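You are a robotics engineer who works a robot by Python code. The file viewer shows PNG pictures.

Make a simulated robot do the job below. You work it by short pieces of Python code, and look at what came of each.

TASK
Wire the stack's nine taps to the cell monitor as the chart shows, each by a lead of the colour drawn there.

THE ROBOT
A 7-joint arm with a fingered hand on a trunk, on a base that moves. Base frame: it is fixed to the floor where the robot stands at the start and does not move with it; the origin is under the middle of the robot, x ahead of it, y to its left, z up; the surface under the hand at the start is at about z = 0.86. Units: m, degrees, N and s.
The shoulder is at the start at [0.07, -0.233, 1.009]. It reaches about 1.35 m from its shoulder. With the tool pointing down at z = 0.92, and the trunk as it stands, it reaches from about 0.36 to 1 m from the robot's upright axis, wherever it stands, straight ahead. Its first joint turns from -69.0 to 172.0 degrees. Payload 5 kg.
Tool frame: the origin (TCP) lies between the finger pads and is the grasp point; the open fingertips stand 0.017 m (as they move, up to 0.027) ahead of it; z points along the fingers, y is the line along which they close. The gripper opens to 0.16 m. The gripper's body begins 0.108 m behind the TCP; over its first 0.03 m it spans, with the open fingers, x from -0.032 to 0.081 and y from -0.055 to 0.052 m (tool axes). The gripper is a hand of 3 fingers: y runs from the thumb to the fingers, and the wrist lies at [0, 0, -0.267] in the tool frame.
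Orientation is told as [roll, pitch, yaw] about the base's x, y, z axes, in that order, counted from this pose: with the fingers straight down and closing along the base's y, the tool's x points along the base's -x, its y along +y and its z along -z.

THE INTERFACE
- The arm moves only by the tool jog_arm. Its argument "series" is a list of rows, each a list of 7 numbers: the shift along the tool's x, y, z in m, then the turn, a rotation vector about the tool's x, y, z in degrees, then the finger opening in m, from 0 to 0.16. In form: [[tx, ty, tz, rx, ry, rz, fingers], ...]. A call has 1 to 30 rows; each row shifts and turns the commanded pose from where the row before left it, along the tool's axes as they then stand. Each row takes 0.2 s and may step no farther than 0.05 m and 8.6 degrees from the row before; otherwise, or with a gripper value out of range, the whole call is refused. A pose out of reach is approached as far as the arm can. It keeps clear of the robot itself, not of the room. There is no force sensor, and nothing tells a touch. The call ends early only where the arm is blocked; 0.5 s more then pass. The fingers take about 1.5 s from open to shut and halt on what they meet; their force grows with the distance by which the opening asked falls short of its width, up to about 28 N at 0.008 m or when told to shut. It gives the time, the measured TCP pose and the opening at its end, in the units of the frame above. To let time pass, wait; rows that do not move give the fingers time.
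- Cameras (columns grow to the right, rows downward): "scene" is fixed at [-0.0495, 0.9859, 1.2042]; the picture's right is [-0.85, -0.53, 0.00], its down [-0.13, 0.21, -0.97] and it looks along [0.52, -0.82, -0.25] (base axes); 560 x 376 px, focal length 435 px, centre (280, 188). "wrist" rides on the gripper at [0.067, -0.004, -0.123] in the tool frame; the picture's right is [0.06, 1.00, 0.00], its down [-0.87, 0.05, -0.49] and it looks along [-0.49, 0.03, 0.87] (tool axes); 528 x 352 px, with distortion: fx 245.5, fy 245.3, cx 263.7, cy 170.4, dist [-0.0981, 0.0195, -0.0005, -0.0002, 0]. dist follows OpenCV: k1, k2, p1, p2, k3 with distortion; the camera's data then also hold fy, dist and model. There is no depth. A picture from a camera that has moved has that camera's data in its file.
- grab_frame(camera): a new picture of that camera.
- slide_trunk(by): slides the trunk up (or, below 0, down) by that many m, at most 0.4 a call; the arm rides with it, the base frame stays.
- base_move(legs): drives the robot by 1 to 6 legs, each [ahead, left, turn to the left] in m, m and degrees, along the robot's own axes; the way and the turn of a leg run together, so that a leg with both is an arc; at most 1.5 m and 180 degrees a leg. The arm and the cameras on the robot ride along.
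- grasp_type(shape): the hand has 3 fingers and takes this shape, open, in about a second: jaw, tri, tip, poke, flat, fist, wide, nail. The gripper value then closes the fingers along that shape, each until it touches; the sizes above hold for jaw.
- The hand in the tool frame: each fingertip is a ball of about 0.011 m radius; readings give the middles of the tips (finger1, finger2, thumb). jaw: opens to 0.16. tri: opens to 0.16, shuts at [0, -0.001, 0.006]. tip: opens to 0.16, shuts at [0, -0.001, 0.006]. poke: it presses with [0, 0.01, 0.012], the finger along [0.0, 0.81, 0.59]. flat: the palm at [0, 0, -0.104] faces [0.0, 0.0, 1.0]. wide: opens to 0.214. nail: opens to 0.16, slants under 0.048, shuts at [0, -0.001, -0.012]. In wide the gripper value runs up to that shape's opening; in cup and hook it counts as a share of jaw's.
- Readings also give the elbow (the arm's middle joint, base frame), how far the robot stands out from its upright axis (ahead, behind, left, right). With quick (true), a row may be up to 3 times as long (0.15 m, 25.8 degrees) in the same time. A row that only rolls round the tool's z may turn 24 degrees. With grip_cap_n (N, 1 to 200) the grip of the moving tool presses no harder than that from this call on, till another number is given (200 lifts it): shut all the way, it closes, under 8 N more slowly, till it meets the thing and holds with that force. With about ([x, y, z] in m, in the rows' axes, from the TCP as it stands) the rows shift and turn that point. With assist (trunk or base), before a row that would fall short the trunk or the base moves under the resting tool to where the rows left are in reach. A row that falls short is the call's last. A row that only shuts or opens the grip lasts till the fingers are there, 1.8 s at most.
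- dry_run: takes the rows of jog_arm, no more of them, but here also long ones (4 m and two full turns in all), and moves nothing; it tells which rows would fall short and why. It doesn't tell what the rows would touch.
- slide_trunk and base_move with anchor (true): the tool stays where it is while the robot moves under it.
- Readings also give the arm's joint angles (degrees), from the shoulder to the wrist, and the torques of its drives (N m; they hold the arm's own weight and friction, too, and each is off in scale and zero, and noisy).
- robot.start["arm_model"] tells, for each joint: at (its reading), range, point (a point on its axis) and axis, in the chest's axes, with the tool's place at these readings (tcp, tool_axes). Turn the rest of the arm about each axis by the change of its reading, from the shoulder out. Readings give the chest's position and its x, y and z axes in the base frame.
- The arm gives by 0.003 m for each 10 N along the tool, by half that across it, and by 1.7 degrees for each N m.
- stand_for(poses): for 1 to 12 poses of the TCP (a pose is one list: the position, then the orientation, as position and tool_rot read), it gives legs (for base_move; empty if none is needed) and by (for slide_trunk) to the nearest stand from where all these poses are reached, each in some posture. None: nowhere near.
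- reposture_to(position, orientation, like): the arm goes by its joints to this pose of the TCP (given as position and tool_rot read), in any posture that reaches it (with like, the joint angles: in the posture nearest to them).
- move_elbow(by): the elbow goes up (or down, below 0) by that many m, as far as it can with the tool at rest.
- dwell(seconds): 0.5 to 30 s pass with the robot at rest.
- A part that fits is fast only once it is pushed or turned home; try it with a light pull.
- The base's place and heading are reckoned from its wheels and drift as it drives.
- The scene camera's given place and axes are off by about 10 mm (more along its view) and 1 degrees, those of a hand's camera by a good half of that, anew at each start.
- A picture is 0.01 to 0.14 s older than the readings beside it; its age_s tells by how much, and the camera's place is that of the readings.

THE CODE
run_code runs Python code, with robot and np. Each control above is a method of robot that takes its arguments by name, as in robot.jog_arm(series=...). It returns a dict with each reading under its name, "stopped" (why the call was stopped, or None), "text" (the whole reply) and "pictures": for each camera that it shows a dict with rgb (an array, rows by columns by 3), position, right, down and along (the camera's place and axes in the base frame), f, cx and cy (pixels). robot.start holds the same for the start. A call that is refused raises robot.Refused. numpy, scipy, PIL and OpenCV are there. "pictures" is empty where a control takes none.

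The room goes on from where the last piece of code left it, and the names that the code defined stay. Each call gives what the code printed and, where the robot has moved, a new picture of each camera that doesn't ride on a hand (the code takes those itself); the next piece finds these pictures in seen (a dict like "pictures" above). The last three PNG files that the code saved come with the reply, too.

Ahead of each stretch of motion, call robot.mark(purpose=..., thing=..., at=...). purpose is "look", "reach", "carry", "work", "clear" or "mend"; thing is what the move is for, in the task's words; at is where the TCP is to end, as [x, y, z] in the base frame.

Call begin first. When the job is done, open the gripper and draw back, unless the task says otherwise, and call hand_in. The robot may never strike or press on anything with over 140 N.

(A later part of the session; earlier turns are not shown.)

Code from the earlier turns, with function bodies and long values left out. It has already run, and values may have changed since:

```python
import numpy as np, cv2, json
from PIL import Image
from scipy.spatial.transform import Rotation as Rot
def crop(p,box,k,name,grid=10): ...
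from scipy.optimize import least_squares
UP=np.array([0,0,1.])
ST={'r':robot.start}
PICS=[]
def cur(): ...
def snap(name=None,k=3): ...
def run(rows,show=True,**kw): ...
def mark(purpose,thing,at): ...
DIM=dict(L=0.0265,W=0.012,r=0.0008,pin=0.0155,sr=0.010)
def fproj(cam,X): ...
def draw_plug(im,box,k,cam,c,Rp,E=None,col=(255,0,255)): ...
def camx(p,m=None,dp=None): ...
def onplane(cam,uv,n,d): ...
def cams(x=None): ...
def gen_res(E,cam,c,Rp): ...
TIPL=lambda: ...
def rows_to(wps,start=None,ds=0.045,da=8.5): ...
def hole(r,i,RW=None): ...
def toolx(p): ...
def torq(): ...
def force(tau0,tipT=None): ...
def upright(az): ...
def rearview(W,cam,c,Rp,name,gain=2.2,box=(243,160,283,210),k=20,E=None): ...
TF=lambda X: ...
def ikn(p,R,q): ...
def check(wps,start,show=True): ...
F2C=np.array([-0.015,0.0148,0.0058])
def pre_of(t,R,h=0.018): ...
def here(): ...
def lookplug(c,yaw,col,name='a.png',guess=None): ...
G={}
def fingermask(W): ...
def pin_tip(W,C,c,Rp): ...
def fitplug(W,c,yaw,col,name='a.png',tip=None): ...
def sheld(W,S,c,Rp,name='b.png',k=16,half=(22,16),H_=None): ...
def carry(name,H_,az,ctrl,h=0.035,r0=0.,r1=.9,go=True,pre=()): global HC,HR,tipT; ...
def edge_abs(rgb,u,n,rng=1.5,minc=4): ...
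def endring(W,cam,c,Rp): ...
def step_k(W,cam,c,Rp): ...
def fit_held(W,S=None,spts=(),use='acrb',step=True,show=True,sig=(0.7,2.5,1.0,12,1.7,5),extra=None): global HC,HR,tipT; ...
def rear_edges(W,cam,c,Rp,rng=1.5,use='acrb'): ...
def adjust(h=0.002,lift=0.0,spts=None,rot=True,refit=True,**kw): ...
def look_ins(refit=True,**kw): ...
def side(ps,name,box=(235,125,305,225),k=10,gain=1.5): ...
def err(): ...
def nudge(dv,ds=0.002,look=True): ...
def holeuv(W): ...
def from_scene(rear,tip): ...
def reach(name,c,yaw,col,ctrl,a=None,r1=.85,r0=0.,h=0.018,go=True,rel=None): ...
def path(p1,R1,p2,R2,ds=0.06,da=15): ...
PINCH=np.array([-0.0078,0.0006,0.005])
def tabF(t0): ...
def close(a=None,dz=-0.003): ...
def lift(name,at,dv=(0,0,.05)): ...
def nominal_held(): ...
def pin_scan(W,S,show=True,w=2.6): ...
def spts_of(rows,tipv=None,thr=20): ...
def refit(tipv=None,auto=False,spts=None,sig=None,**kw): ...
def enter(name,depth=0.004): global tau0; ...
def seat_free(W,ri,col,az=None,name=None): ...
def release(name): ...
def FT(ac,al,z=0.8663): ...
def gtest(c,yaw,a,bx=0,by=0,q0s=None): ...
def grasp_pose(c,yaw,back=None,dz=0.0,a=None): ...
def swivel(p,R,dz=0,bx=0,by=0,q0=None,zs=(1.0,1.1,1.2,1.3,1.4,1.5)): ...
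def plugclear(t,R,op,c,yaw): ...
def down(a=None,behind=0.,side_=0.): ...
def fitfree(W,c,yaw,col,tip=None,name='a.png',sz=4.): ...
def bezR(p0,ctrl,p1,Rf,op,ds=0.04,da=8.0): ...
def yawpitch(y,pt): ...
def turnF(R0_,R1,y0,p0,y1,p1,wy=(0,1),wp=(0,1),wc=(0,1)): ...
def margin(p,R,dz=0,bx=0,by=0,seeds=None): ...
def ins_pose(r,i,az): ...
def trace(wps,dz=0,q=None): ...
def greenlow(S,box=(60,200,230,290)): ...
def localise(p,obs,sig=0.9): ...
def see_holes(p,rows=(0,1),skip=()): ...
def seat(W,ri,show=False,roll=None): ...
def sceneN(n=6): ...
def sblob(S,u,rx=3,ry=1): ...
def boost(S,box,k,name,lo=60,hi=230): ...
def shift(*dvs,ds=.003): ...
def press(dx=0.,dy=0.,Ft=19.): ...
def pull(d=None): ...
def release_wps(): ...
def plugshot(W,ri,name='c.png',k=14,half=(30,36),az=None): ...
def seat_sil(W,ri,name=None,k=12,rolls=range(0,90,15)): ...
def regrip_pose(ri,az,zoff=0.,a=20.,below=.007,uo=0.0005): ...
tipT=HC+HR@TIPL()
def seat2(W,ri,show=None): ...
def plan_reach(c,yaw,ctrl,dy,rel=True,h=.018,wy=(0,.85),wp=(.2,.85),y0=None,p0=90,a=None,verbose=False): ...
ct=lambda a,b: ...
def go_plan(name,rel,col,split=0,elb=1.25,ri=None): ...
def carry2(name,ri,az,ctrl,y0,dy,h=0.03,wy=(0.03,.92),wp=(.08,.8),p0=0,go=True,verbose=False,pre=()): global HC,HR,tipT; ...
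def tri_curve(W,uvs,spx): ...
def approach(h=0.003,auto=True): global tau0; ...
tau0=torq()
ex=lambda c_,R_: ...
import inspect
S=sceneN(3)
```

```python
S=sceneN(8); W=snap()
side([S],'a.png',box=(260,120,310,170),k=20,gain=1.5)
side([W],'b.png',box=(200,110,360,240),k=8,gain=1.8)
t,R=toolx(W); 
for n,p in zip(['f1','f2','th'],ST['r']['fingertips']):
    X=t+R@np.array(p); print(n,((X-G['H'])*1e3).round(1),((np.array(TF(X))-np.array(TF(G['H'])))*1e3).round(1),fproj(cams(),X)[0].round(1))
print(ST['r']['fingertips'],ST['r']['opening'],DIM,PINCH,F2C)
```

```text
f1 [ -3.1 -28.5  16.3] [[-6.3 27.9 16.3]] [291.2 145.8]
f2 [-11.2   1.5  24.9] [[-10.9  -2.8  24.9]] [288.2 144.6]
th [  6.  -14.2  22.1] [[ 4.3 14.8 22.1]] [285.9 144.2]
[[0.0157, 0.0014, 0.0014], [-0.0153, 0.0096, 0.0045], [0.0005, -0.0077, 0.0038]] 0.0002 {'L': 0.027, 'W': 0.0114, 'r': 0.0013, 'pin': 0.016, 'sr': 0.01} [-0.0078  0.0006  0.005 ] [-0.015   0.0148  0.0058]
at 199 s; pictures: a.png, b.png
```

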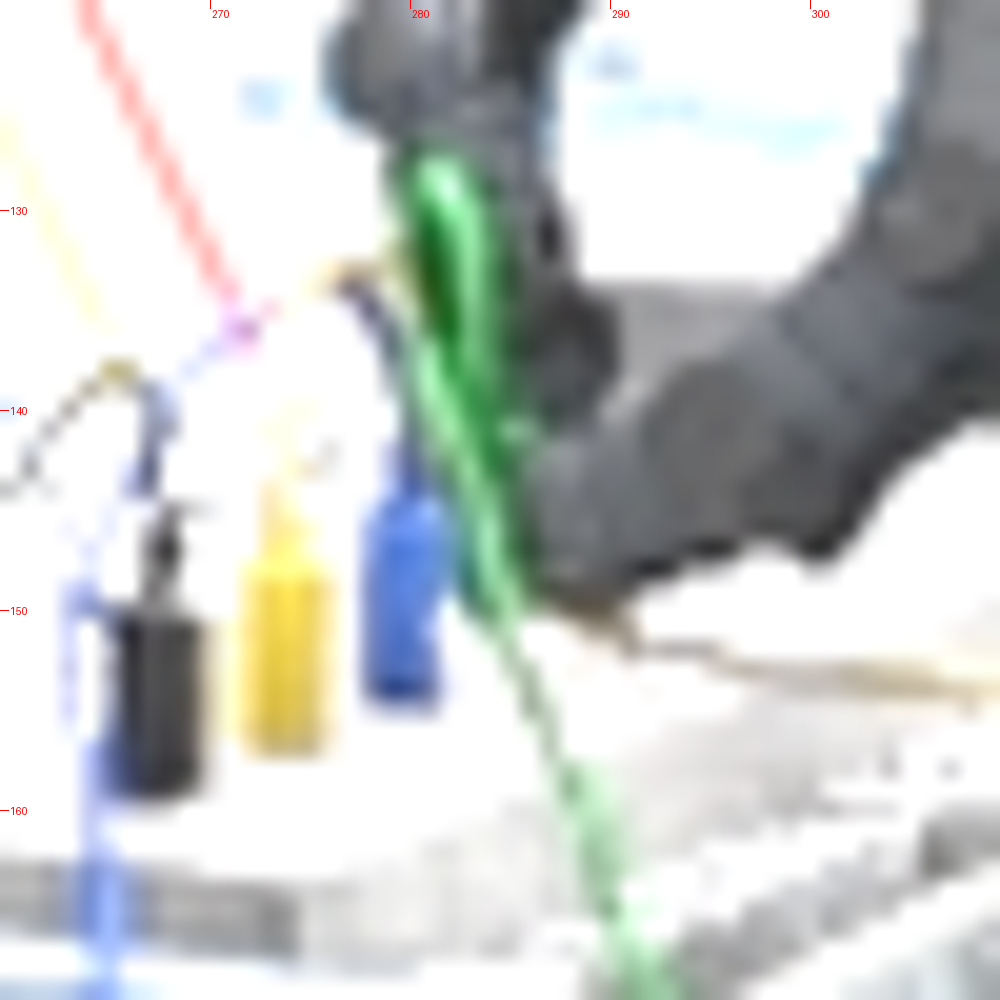

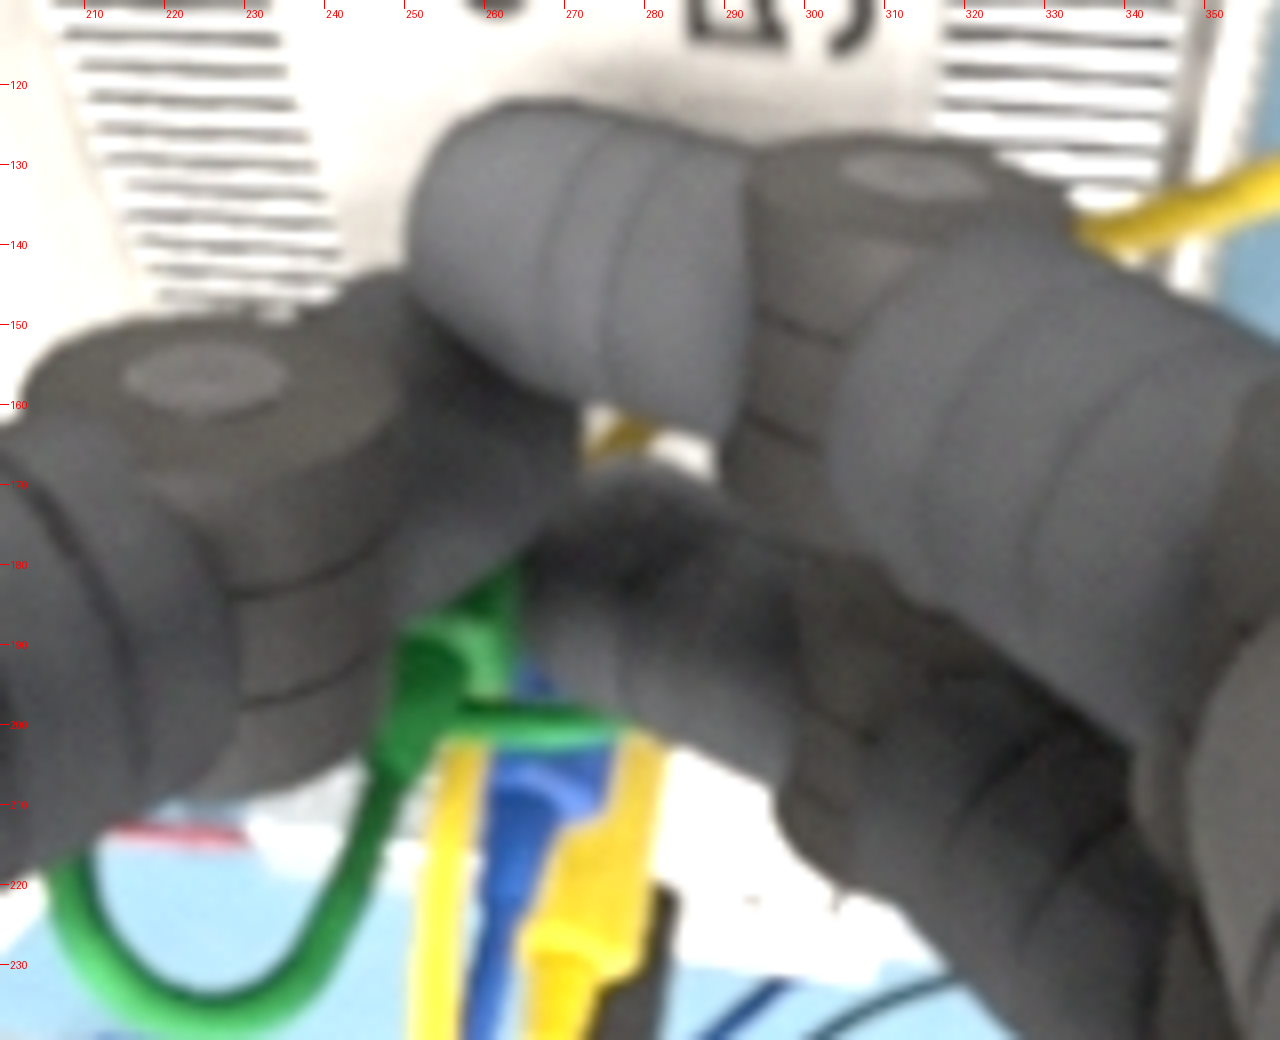

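```python
t,R=here(); pg,Rg=regrip_pose((0,3),-118,zoff=0.0065)
print((pg-t)*1e3, Rot.from_matrix(R.T@Rg).as_rotvec(degrees=True))
mark('mend','green lead plug in tap 4',pg)
run(rows_to([(t+[0,0,.002],R,0.02),(t+[0,0,.005],R,0.02),(t+[0,0,.008],R,0.02)],start=(t,R)),False)
W=snap(); localise(W,see_holes(W)); S=sceneN(8)
side([S],'a.png',box=(260,120,310,170),k=20,gain=1.3)
side([W],'b.png',box=(200,110,360,240),k=8,gain=1.5)
print(force(tau0,tipT), ST['r']['fingertips'])
```

```text
[1.9019 5.4551 4.6104] [-1.613   6.7407 -0.5342]
holes [(0, 4), (0, 5)] dp [-0.53  0.72 -0.39 -0.    0.    0.01] res 0.3
[3.4457 1.3433 3.8247] [[0.0157, 0.0177, 0.0052], [-0.0154, 0.0228, 0.0059], [0.0, -0.0243, 0.0037]]
at 201 s; pictures: scene, a.png, b.png
```

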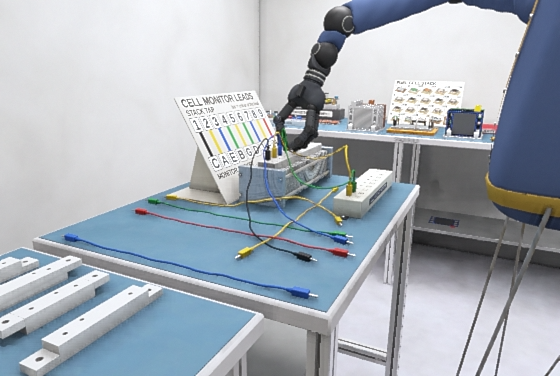

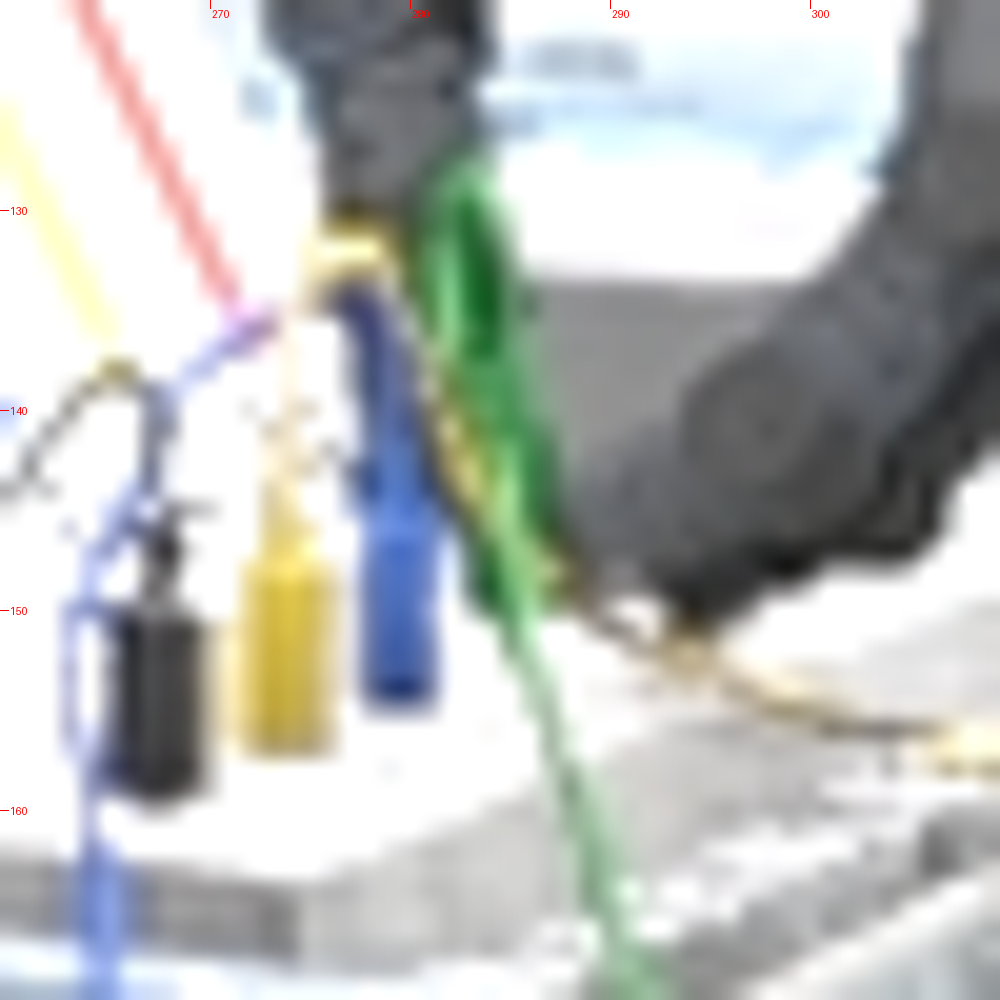

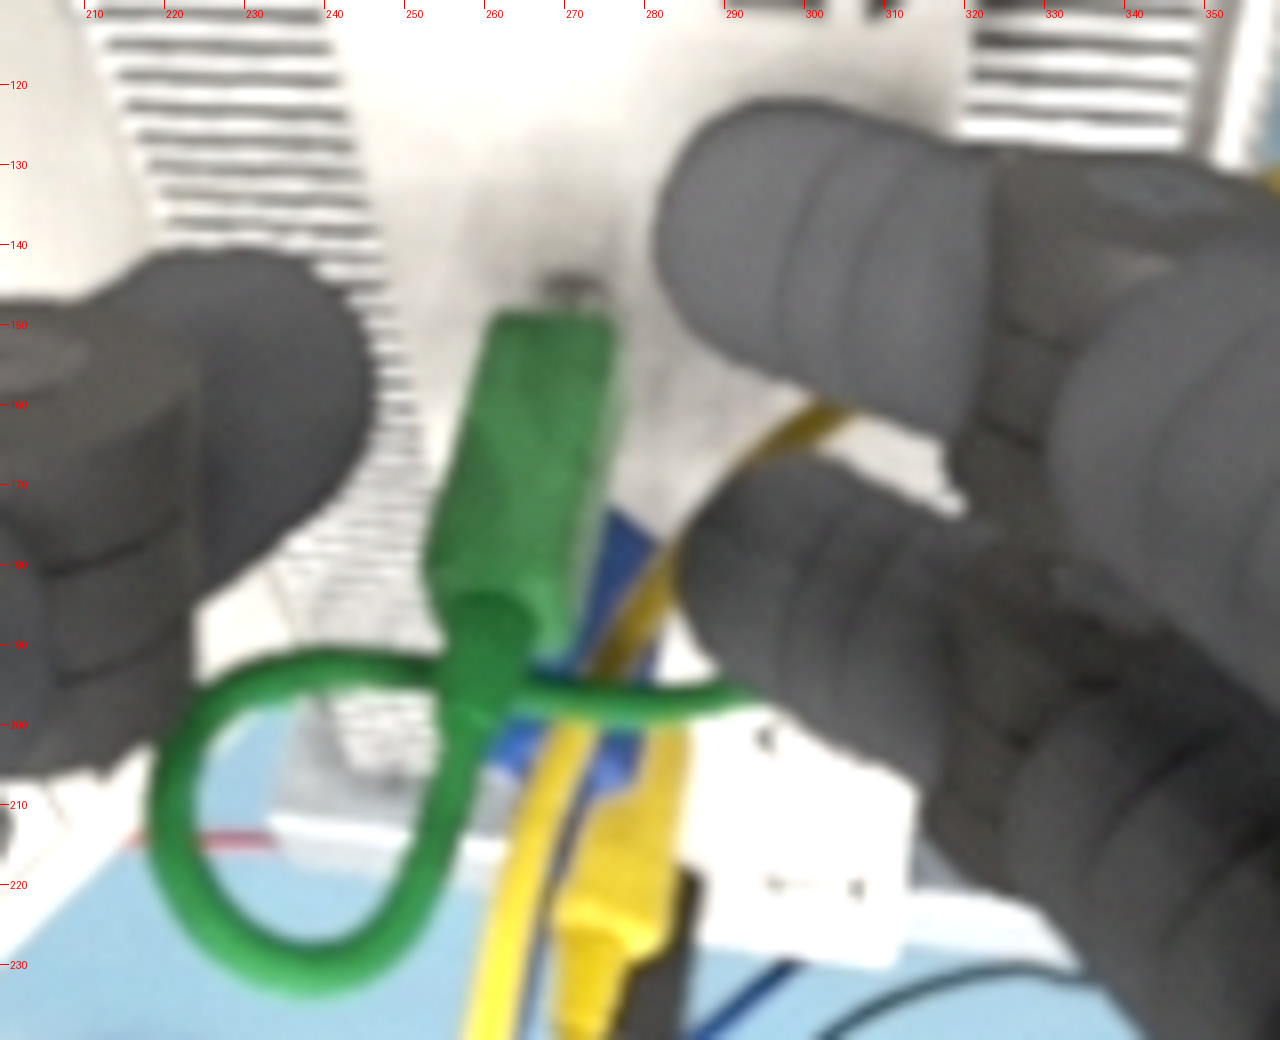

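```python
src=inspect.getsource(seat_sil).replace('def seat_sil(W,ri,name=None,k=12,rolls=range(0,90,15))','def seat_sil(W,ri,name=None,k=12,rolls=range(0,90,15),z0=0.)').replace('x=np.array([0,r0,0,0.])','x=np.array([z0,r0,0,0.])')
exec(src.replace('def seat_sil','def seat_sil0'))
y=seat_sil0(W,(0,3),'a.png',z0=6.)
t,R=toolx(W)
for n,p in zip(['f1','f2','th'],ST['r']['fingertips']):
    X=t+R@np.array(p); print(n,((X-G['H'])*1e3).round(1))
print('tool y',R[:,1], np.degrees(np.arctan2(R[1,1],R[0,1])))
pg,Rg=regrip_pose((0,3),-118,zoff=0.0065)
for n,p in zip(['f1','f2','th'],[[.0157,.001,.0014],[-.015,.0148,.0058],[0,-.0135,.004]]):
    X=pg+Rg@np.array(p); print(n,((X-G['H'])*1e3).round(1))
```

```text
(0, 3) z 130.72 roll -2 tilt 0.0 0.8 bias 0.01 n 33 score 0.21
f1 [-16.2 -24.5  12.9]
f2 [-21.5   4.6  24. ]
th [ 24.6 -13.3  27.9]
tool y [-0.9828  0.0611 -0.1743] 176.4421282859474
f1 [ -1.  -23.9  22.7]
f2 [-14.2   7.2  25.7]
th [13.6 -8.8 27.3]
at 201 s; pictures: a.png
```

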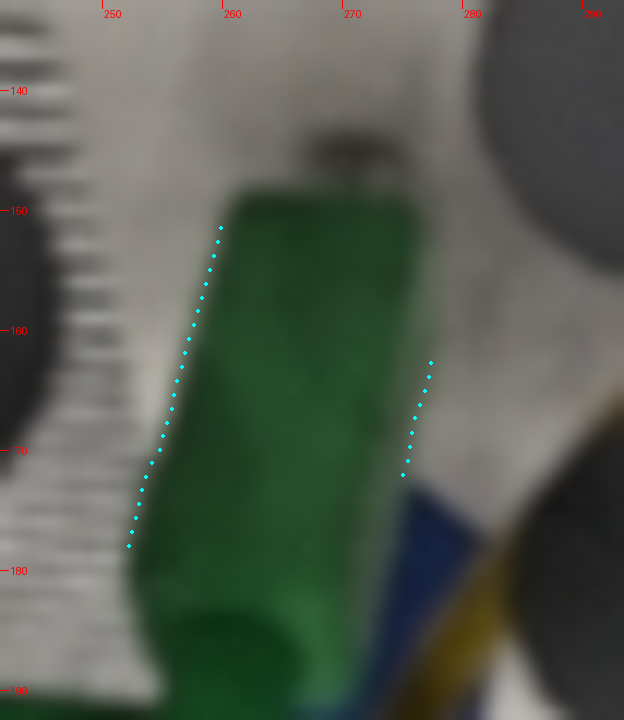

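```python
C=camx(W); H_=G['H']
for z in (.005,.0065,.008):
    a,b=onplane(C,[(261,148.1),(275.5,148.4)],UP,H_[2]+z); d=b-a; m=(a+b)/2-H_
    print(z,(m*1e3).round(1),np.degrees(np.arctan2(d[1],d[0])),np.linalg.norm(d))
box=np.array((240,135,295,205)); ims=[]
for roll,z in ((-95,6.5),(-118,6.5)):
    im=crop((255*np.clip(W['rgb']*1.3/255,0,1)**.8).astype(np.uint8),tuple(box),12,None); draw_plug(im,box,12,C,H_+[0,0,.0135+z/1e3],upright(roll),None); ims.append(im)
o=Image.new('RGB',(ims[0].width*2,ims[0].height)); [o.paste(i,(k*ims[0].width,0)) for k,i in enumerate(ims)]; o.save('a.png')
```

```text
0.005 [ 1.6 -3.2  5. ] -169.90145472792491 0.01009443592443148
0.0065 [ 1.3 -4.8  6.5] -169.90145472792477 0.009956583942004325
0.008 [ 1.  -6.5  8. ] -169.9014547279248 0.009818731959577278
at 201 s; pictures: a.png
```

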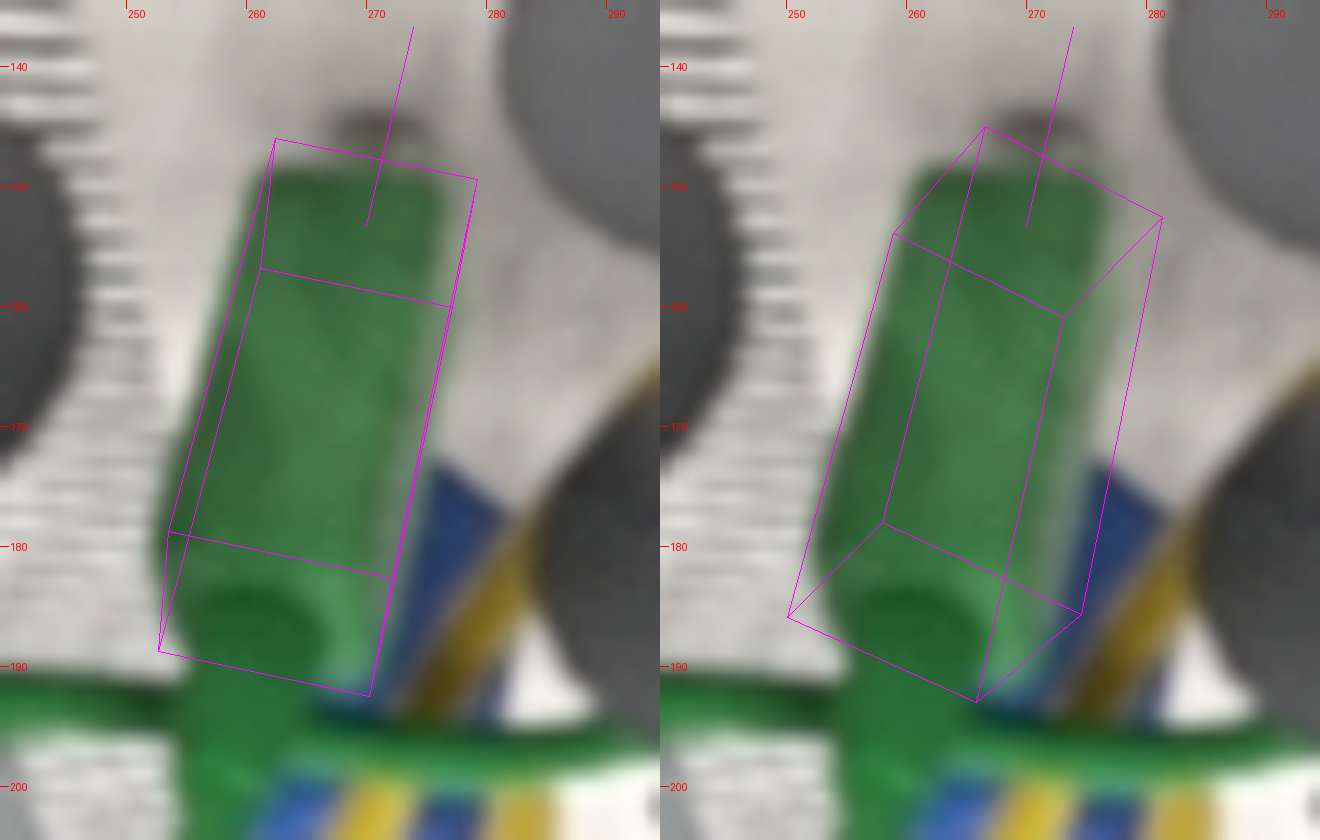

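```python
yw=[(270,200),(274.5,191),(279,184),(283,177.5),(288,170),(294,165.5),(300,162),(304,160.5)]
ys=[(277,131.5),(279.5,135),(281,139),(282.7,143),(285,146),(287.5,148.5),(290,150.5),(294,152),(298,154.5)]
X=tri_curve(W,yw,ys)
print(X)
```

```text
(270, 200) [-0.002  0.088  1.001] 0.1
(274.5, 191) [-0.005  0.091  0.996] 0.1
(279, 184) [-0.008  0.094  0.991] 0.0
(283, 177.5) [-0.01   0.097  0.988] 0.1
(288, 170) [-0.013  0.1    0.983] 0.1
(294, 165.5) [-0.017  0.102  0.98 ] 0.0
(300, 162) [-0.02   0.103  0.978] 0.1
(304, 160.5) [-0.023  0.104  0.977] 0.1
[array([ 0.5662, -0.0061,  1.0008]), array([ 0.564 , -0.0102,  0.9956]), array([ 0.5618, -0.0129,  0.9911]), array([ 0.5597, -0.0163,  0.9877]), array([ 0.5572, -0.0195,  0.9832]), array([ 0.5536, -0.0217,  0.9803]), array([ 0.55  , -0.0236,  0.978 ]), array([ 0.5475, -0.0245,  0.977 ])]
at 201 s; pictures: none, as the robot has not moved
```

```python
az=-97
t,R=here(); pg,Rg=regrip_pose((0,3),az,zoff=0.0072,uo=-0.0003)
check([(pg,Rg,.02)],(t,R))
mark('mend','green lead plug in tap 4',pg)
run(rows_to([(pg,Rg,0.018,.006)],start=(t,R),da=8.5),False)
W=snap(); localise(W,see_holes(W)); t,R=toolx(W); print((pg-t)*1e3)
side([W],'b.png',box=(200,110,360,240),k=8,gain=1.5)
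for n,p in zip(['f1','f2','th'],ST['r']['fingertips']):
    X=t+R@np.array(p); print(n,((X-G['H'])*1e3).round(1))
```

```text
{'stack': (0.003, 'f1'), 'mon': (0.153, 'f1P'), 'chart': (0.085, 'thP'), 'table': (0.112, 'f1')} ik 0.0 [ 110.   49. -117.  112.  -55.   14.  -45.]
holes [(0, 5), (1, 4)] dp [-0.09  0.14  0.76 -0.02  0.01  0.04] res 0.2
[ 0.0688 -0.249   0.8193]
f1 [-13.3 -26.   13.1]
f2 [-20.6   1.   24. ]
th [23.5  0.3 27.5]
at 202 s; pictures: scene, b.png
```

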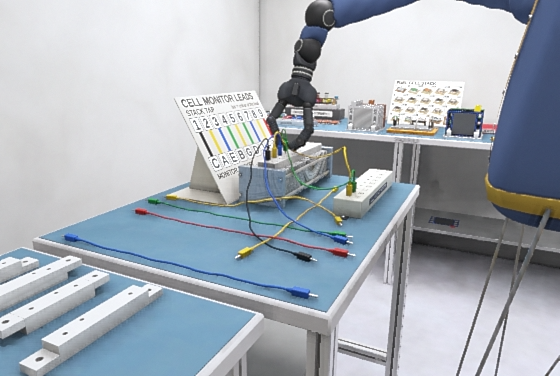

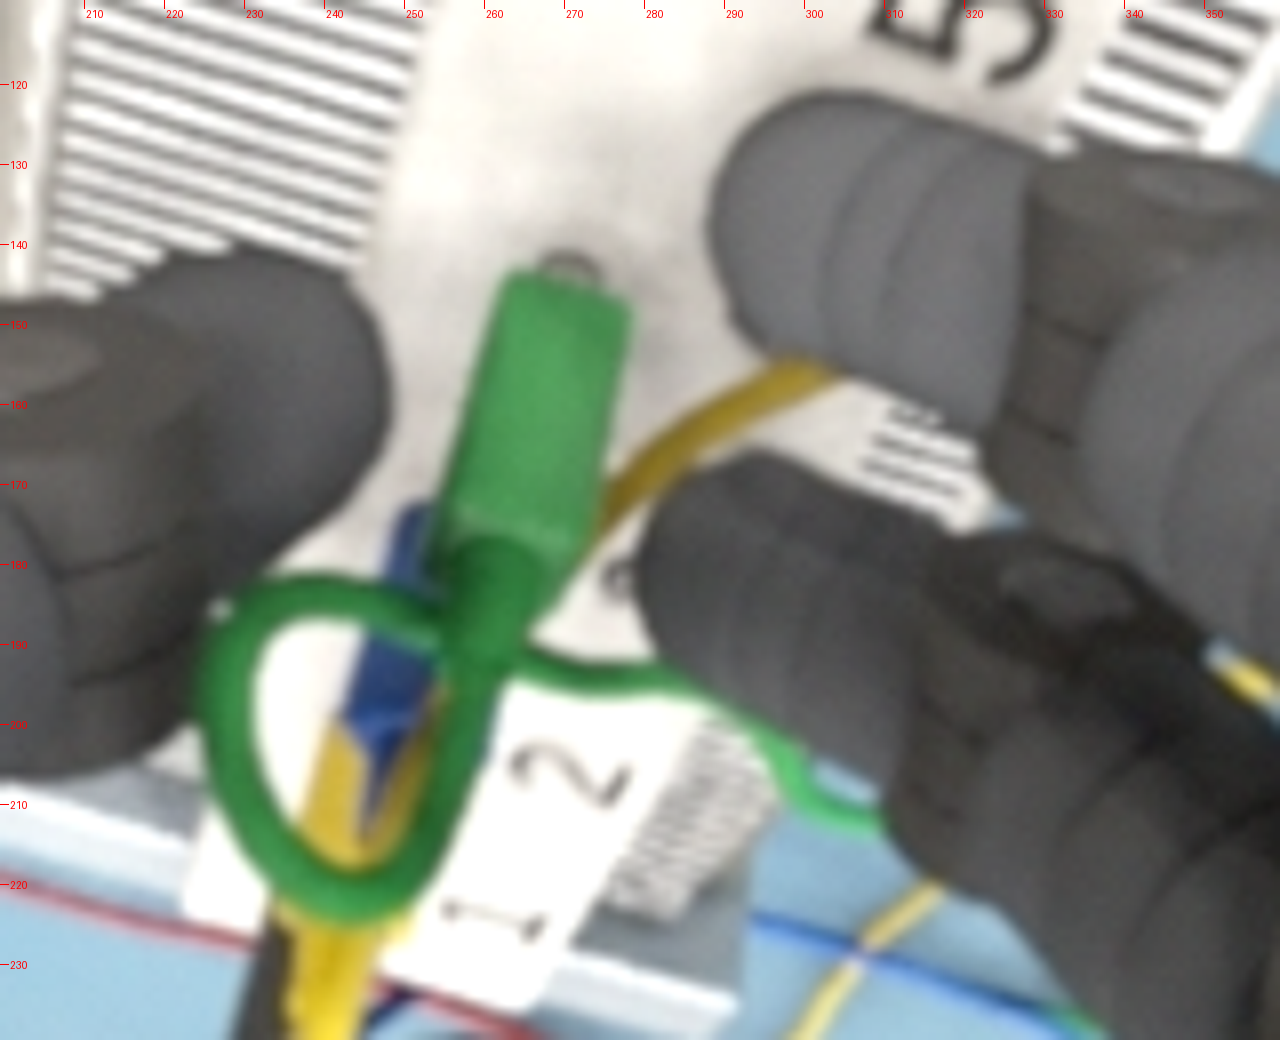

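```python
t,R=here(); run(rows_to([(t,R,0.0),(t,R,0.0)],start=(t,R)),False)
W=snap(); localise(W,see_holes(W)); t,R=toolx(W); tau0=torq()
G['az']=az; HC=R.T@(G['H']+[0,0,.0135+.0068]-t); HR=R.T@upright(az); tipT=HC+HR@TIPL(); G['Wa']=W; G['HC'],G['HR']=HC,HR
side([W],'b.png',box=(200,110,360,240),k=8,gain=1.5)
for n,p in zip(['f1','f2','th'],ST['r']['fingertips']):
    X=t+R@np.array(p); print(n,p,((X-G['H'])*1e3).round(1))
```

```text
holes [(0, 4), (0, 5), (1, 2), (1, 3), (1, 4)] dp [ 0.25  0.17 -1.03 -0.    0.01 -0.01] res 0.7
f1 [0.0152, 0.0011, 0.0049] [  7.6 -19.6  17.7]
f2 [-0.0142, 0.0126, 0.0074] [-13.2   3.7  22.7]
th [0.0001, -0.013, 0.0043] [15.6 -2.  25. ]
at 203 s; pictures: scene, b.png
```

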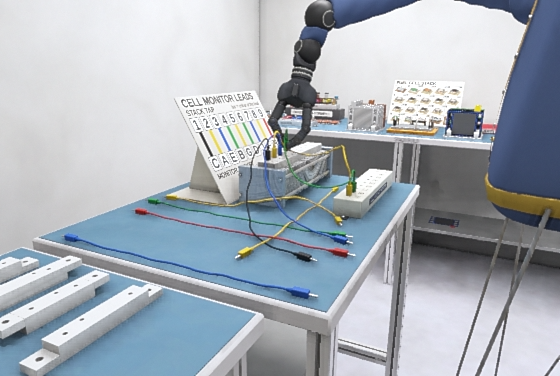

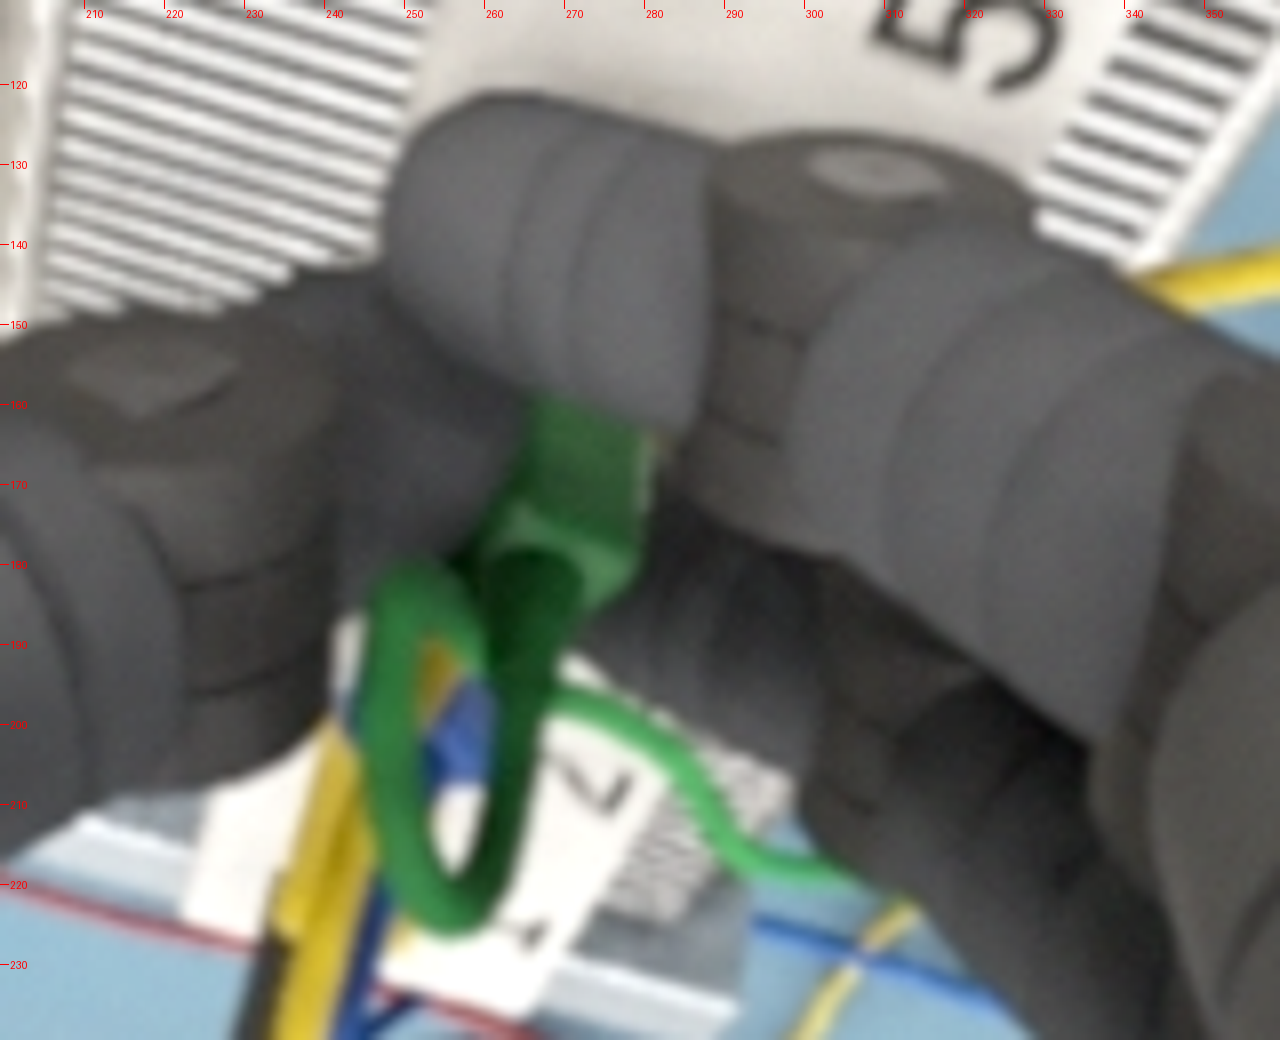

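```python
mark('work','green lead plug into tap 4',G['H']-here()[1]@tipT-[0,0,.016])
W=nudge([0,0,-10.5],ds=.0035); print(seat(W,G['ri']),seat2(W,G['ri'],'a.png'), ST['r']['fingertips'])
```

```text
holes [(0, 4), (0, 5), (1, 2), (1, 3)] dp [-0.2   0.63 -1.5  -0.01  0.05  0.04] res 1.3
tip-hole [  0.6    0.54 -12.89] F [ 2.4  4.6 18.3] tips y [-0.0024  0.0124 -0.0118]
scene tip [284.61 157.42] root [284.7 151.8]
scene hole [284.94 152.89]
[-5.74 -2.2 ] [-3.74 -0.86] [[0.0155, -0.0024, 0.0027], [-0.0148, 0.0124, 0.0065], [0.0, -0.0118, 0.0029]]
at 204 s; pictures: scene, b.png, c.png, a.png
```

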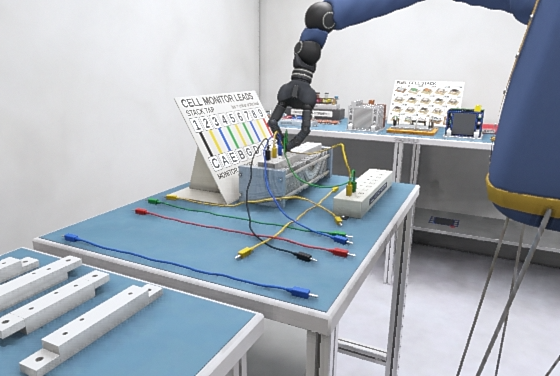

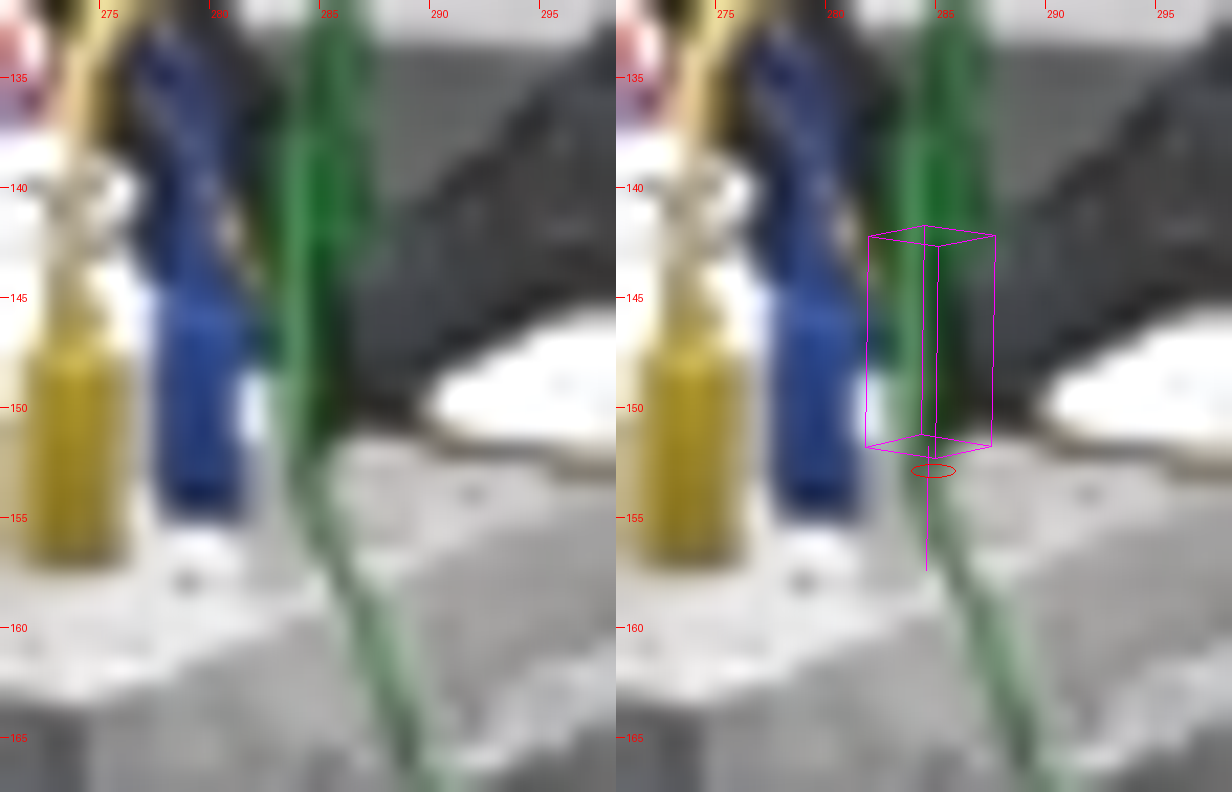

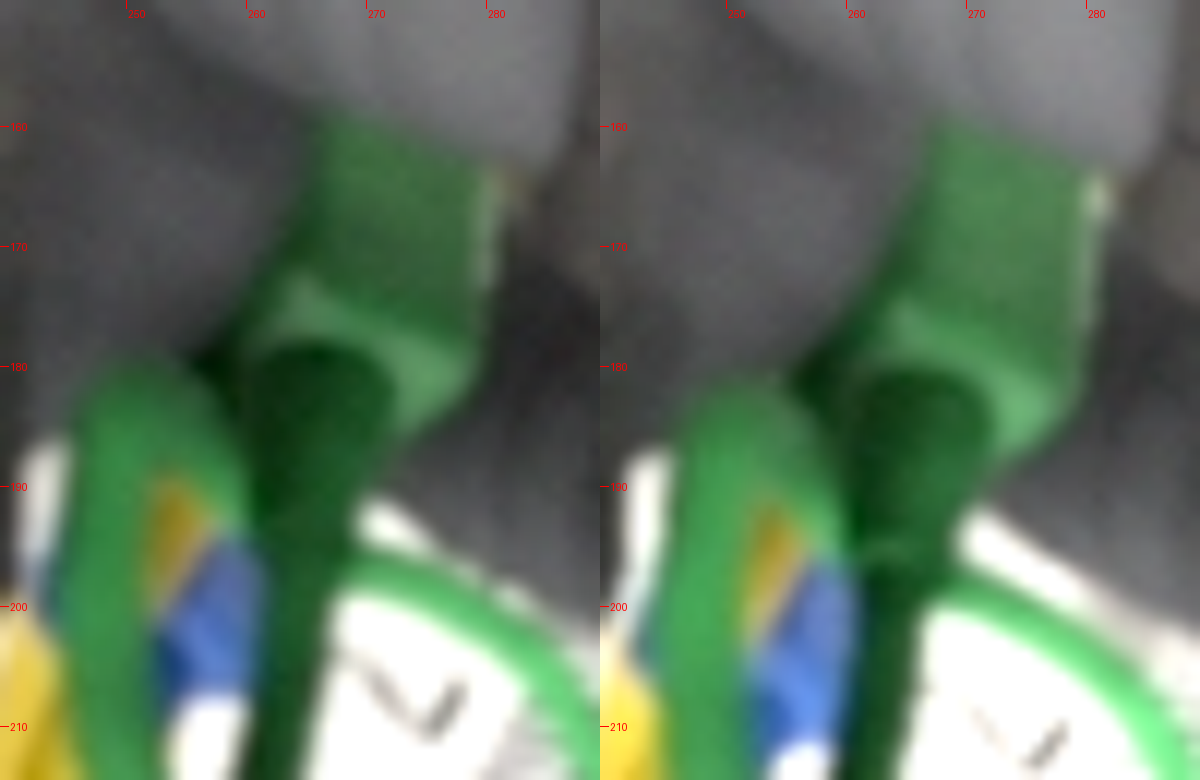

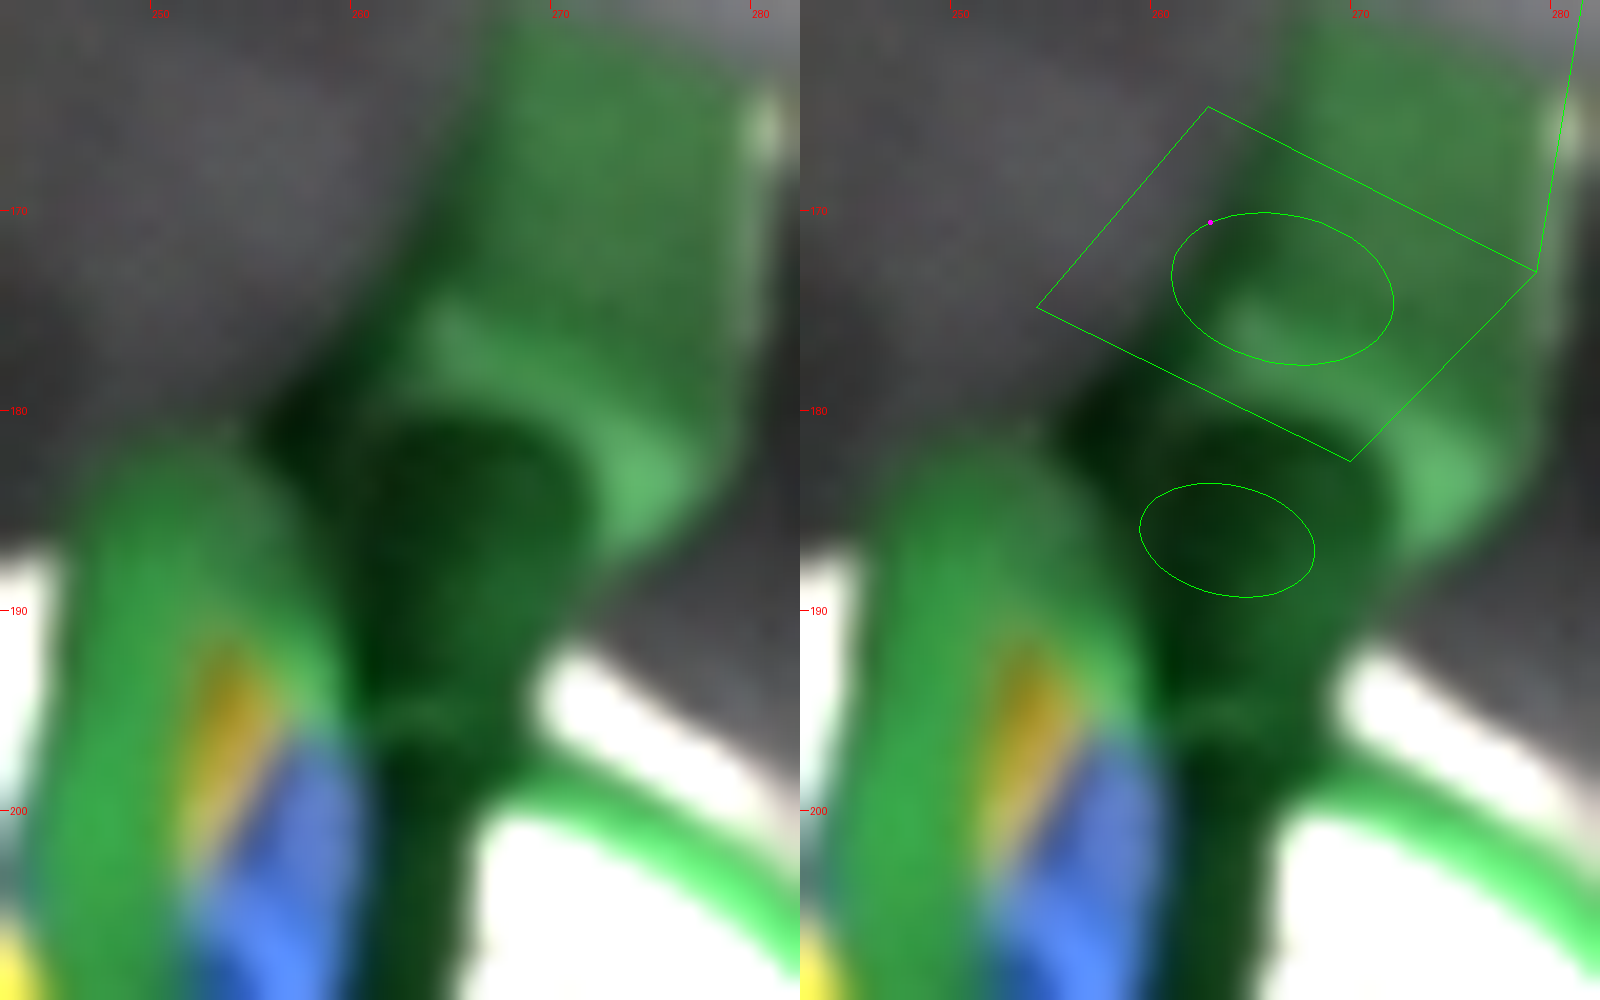

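```python
W=snap(); ob=see_holes(W); localise(W,ob); t,R=toolx(W)
for n,p in zip(['f1','f2','th'],ST['r']['fingertips']):
    X=t+R@np.array(p); print(n,p,((X-G['H'])*1e3).round(1))
print(cur()[0]-t, force(tau0,tipT), torq()-tau0)
def seat3(W,ri,z0=0.,show=None,az=None):
    C=camx(W); t,R=toolx(W); u=R@HR[:,2]; az=np.degrees(np.arctan2(u[1],u[0])) if az is None else az; c0=hole(*ri)+[0,0,.0135]; x=np.array([z0,0.]); Rp=upright(az)
    for rng in (3,2,1.5):
        c_=c0+[0,0,x[0]/1e3]+Rp[:,1]*x[1]/1e3; E=rear_edges(W,C,c_,Rp,rng,'ac')
        x=least_squares(lambda x:gen_res(E,C,c0+[0,0,x[0]/1e3]+Rp[:,1]*x[1]/1e3,Rp),x,loss='soft_l1',f_scale=.3).x
    if show: rearview(W,C,c0+[0,0,x[0]/1e3]+Rp[:,1]*x[1]/1e3,Rp,show,2.0,E=E)
    return x.round(2)
print(seat3(W,G['ri'],4.,'a.png'))
S=sceneN(8); side([S],'b.png',box=(270,135,305,165),k=30,gain=1.2)
side([W],'c.png',box=(200,60,420,240),k=6,gain=1.3)
```

```text
holes [(0, 4), (0, 5), (1, 2), (1, 3)] dp [-0.2   0.64 -1.52 -0.01  0.05  0.03] res 1.4
f1 [0.0155, -0.0024, 0.0027] [ 11.5 -19.1  16.4]
f2 [-0.0148, 0.0124, 0.0065] [-12.8   4.4  20. ]
th [0.0, -0.0118, 0.0029] [14.9 -2.4 22.5]
[-0.0001 -0.002   0.0009] [ 2.4088  4.6301 18.2855] [-10.34   0.87 -13.17   1.66  -4.16  -0.46  -0.11]
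[ 3.38 -2.19]
at 204 s; pictures: a.png, b.png, c.png
```

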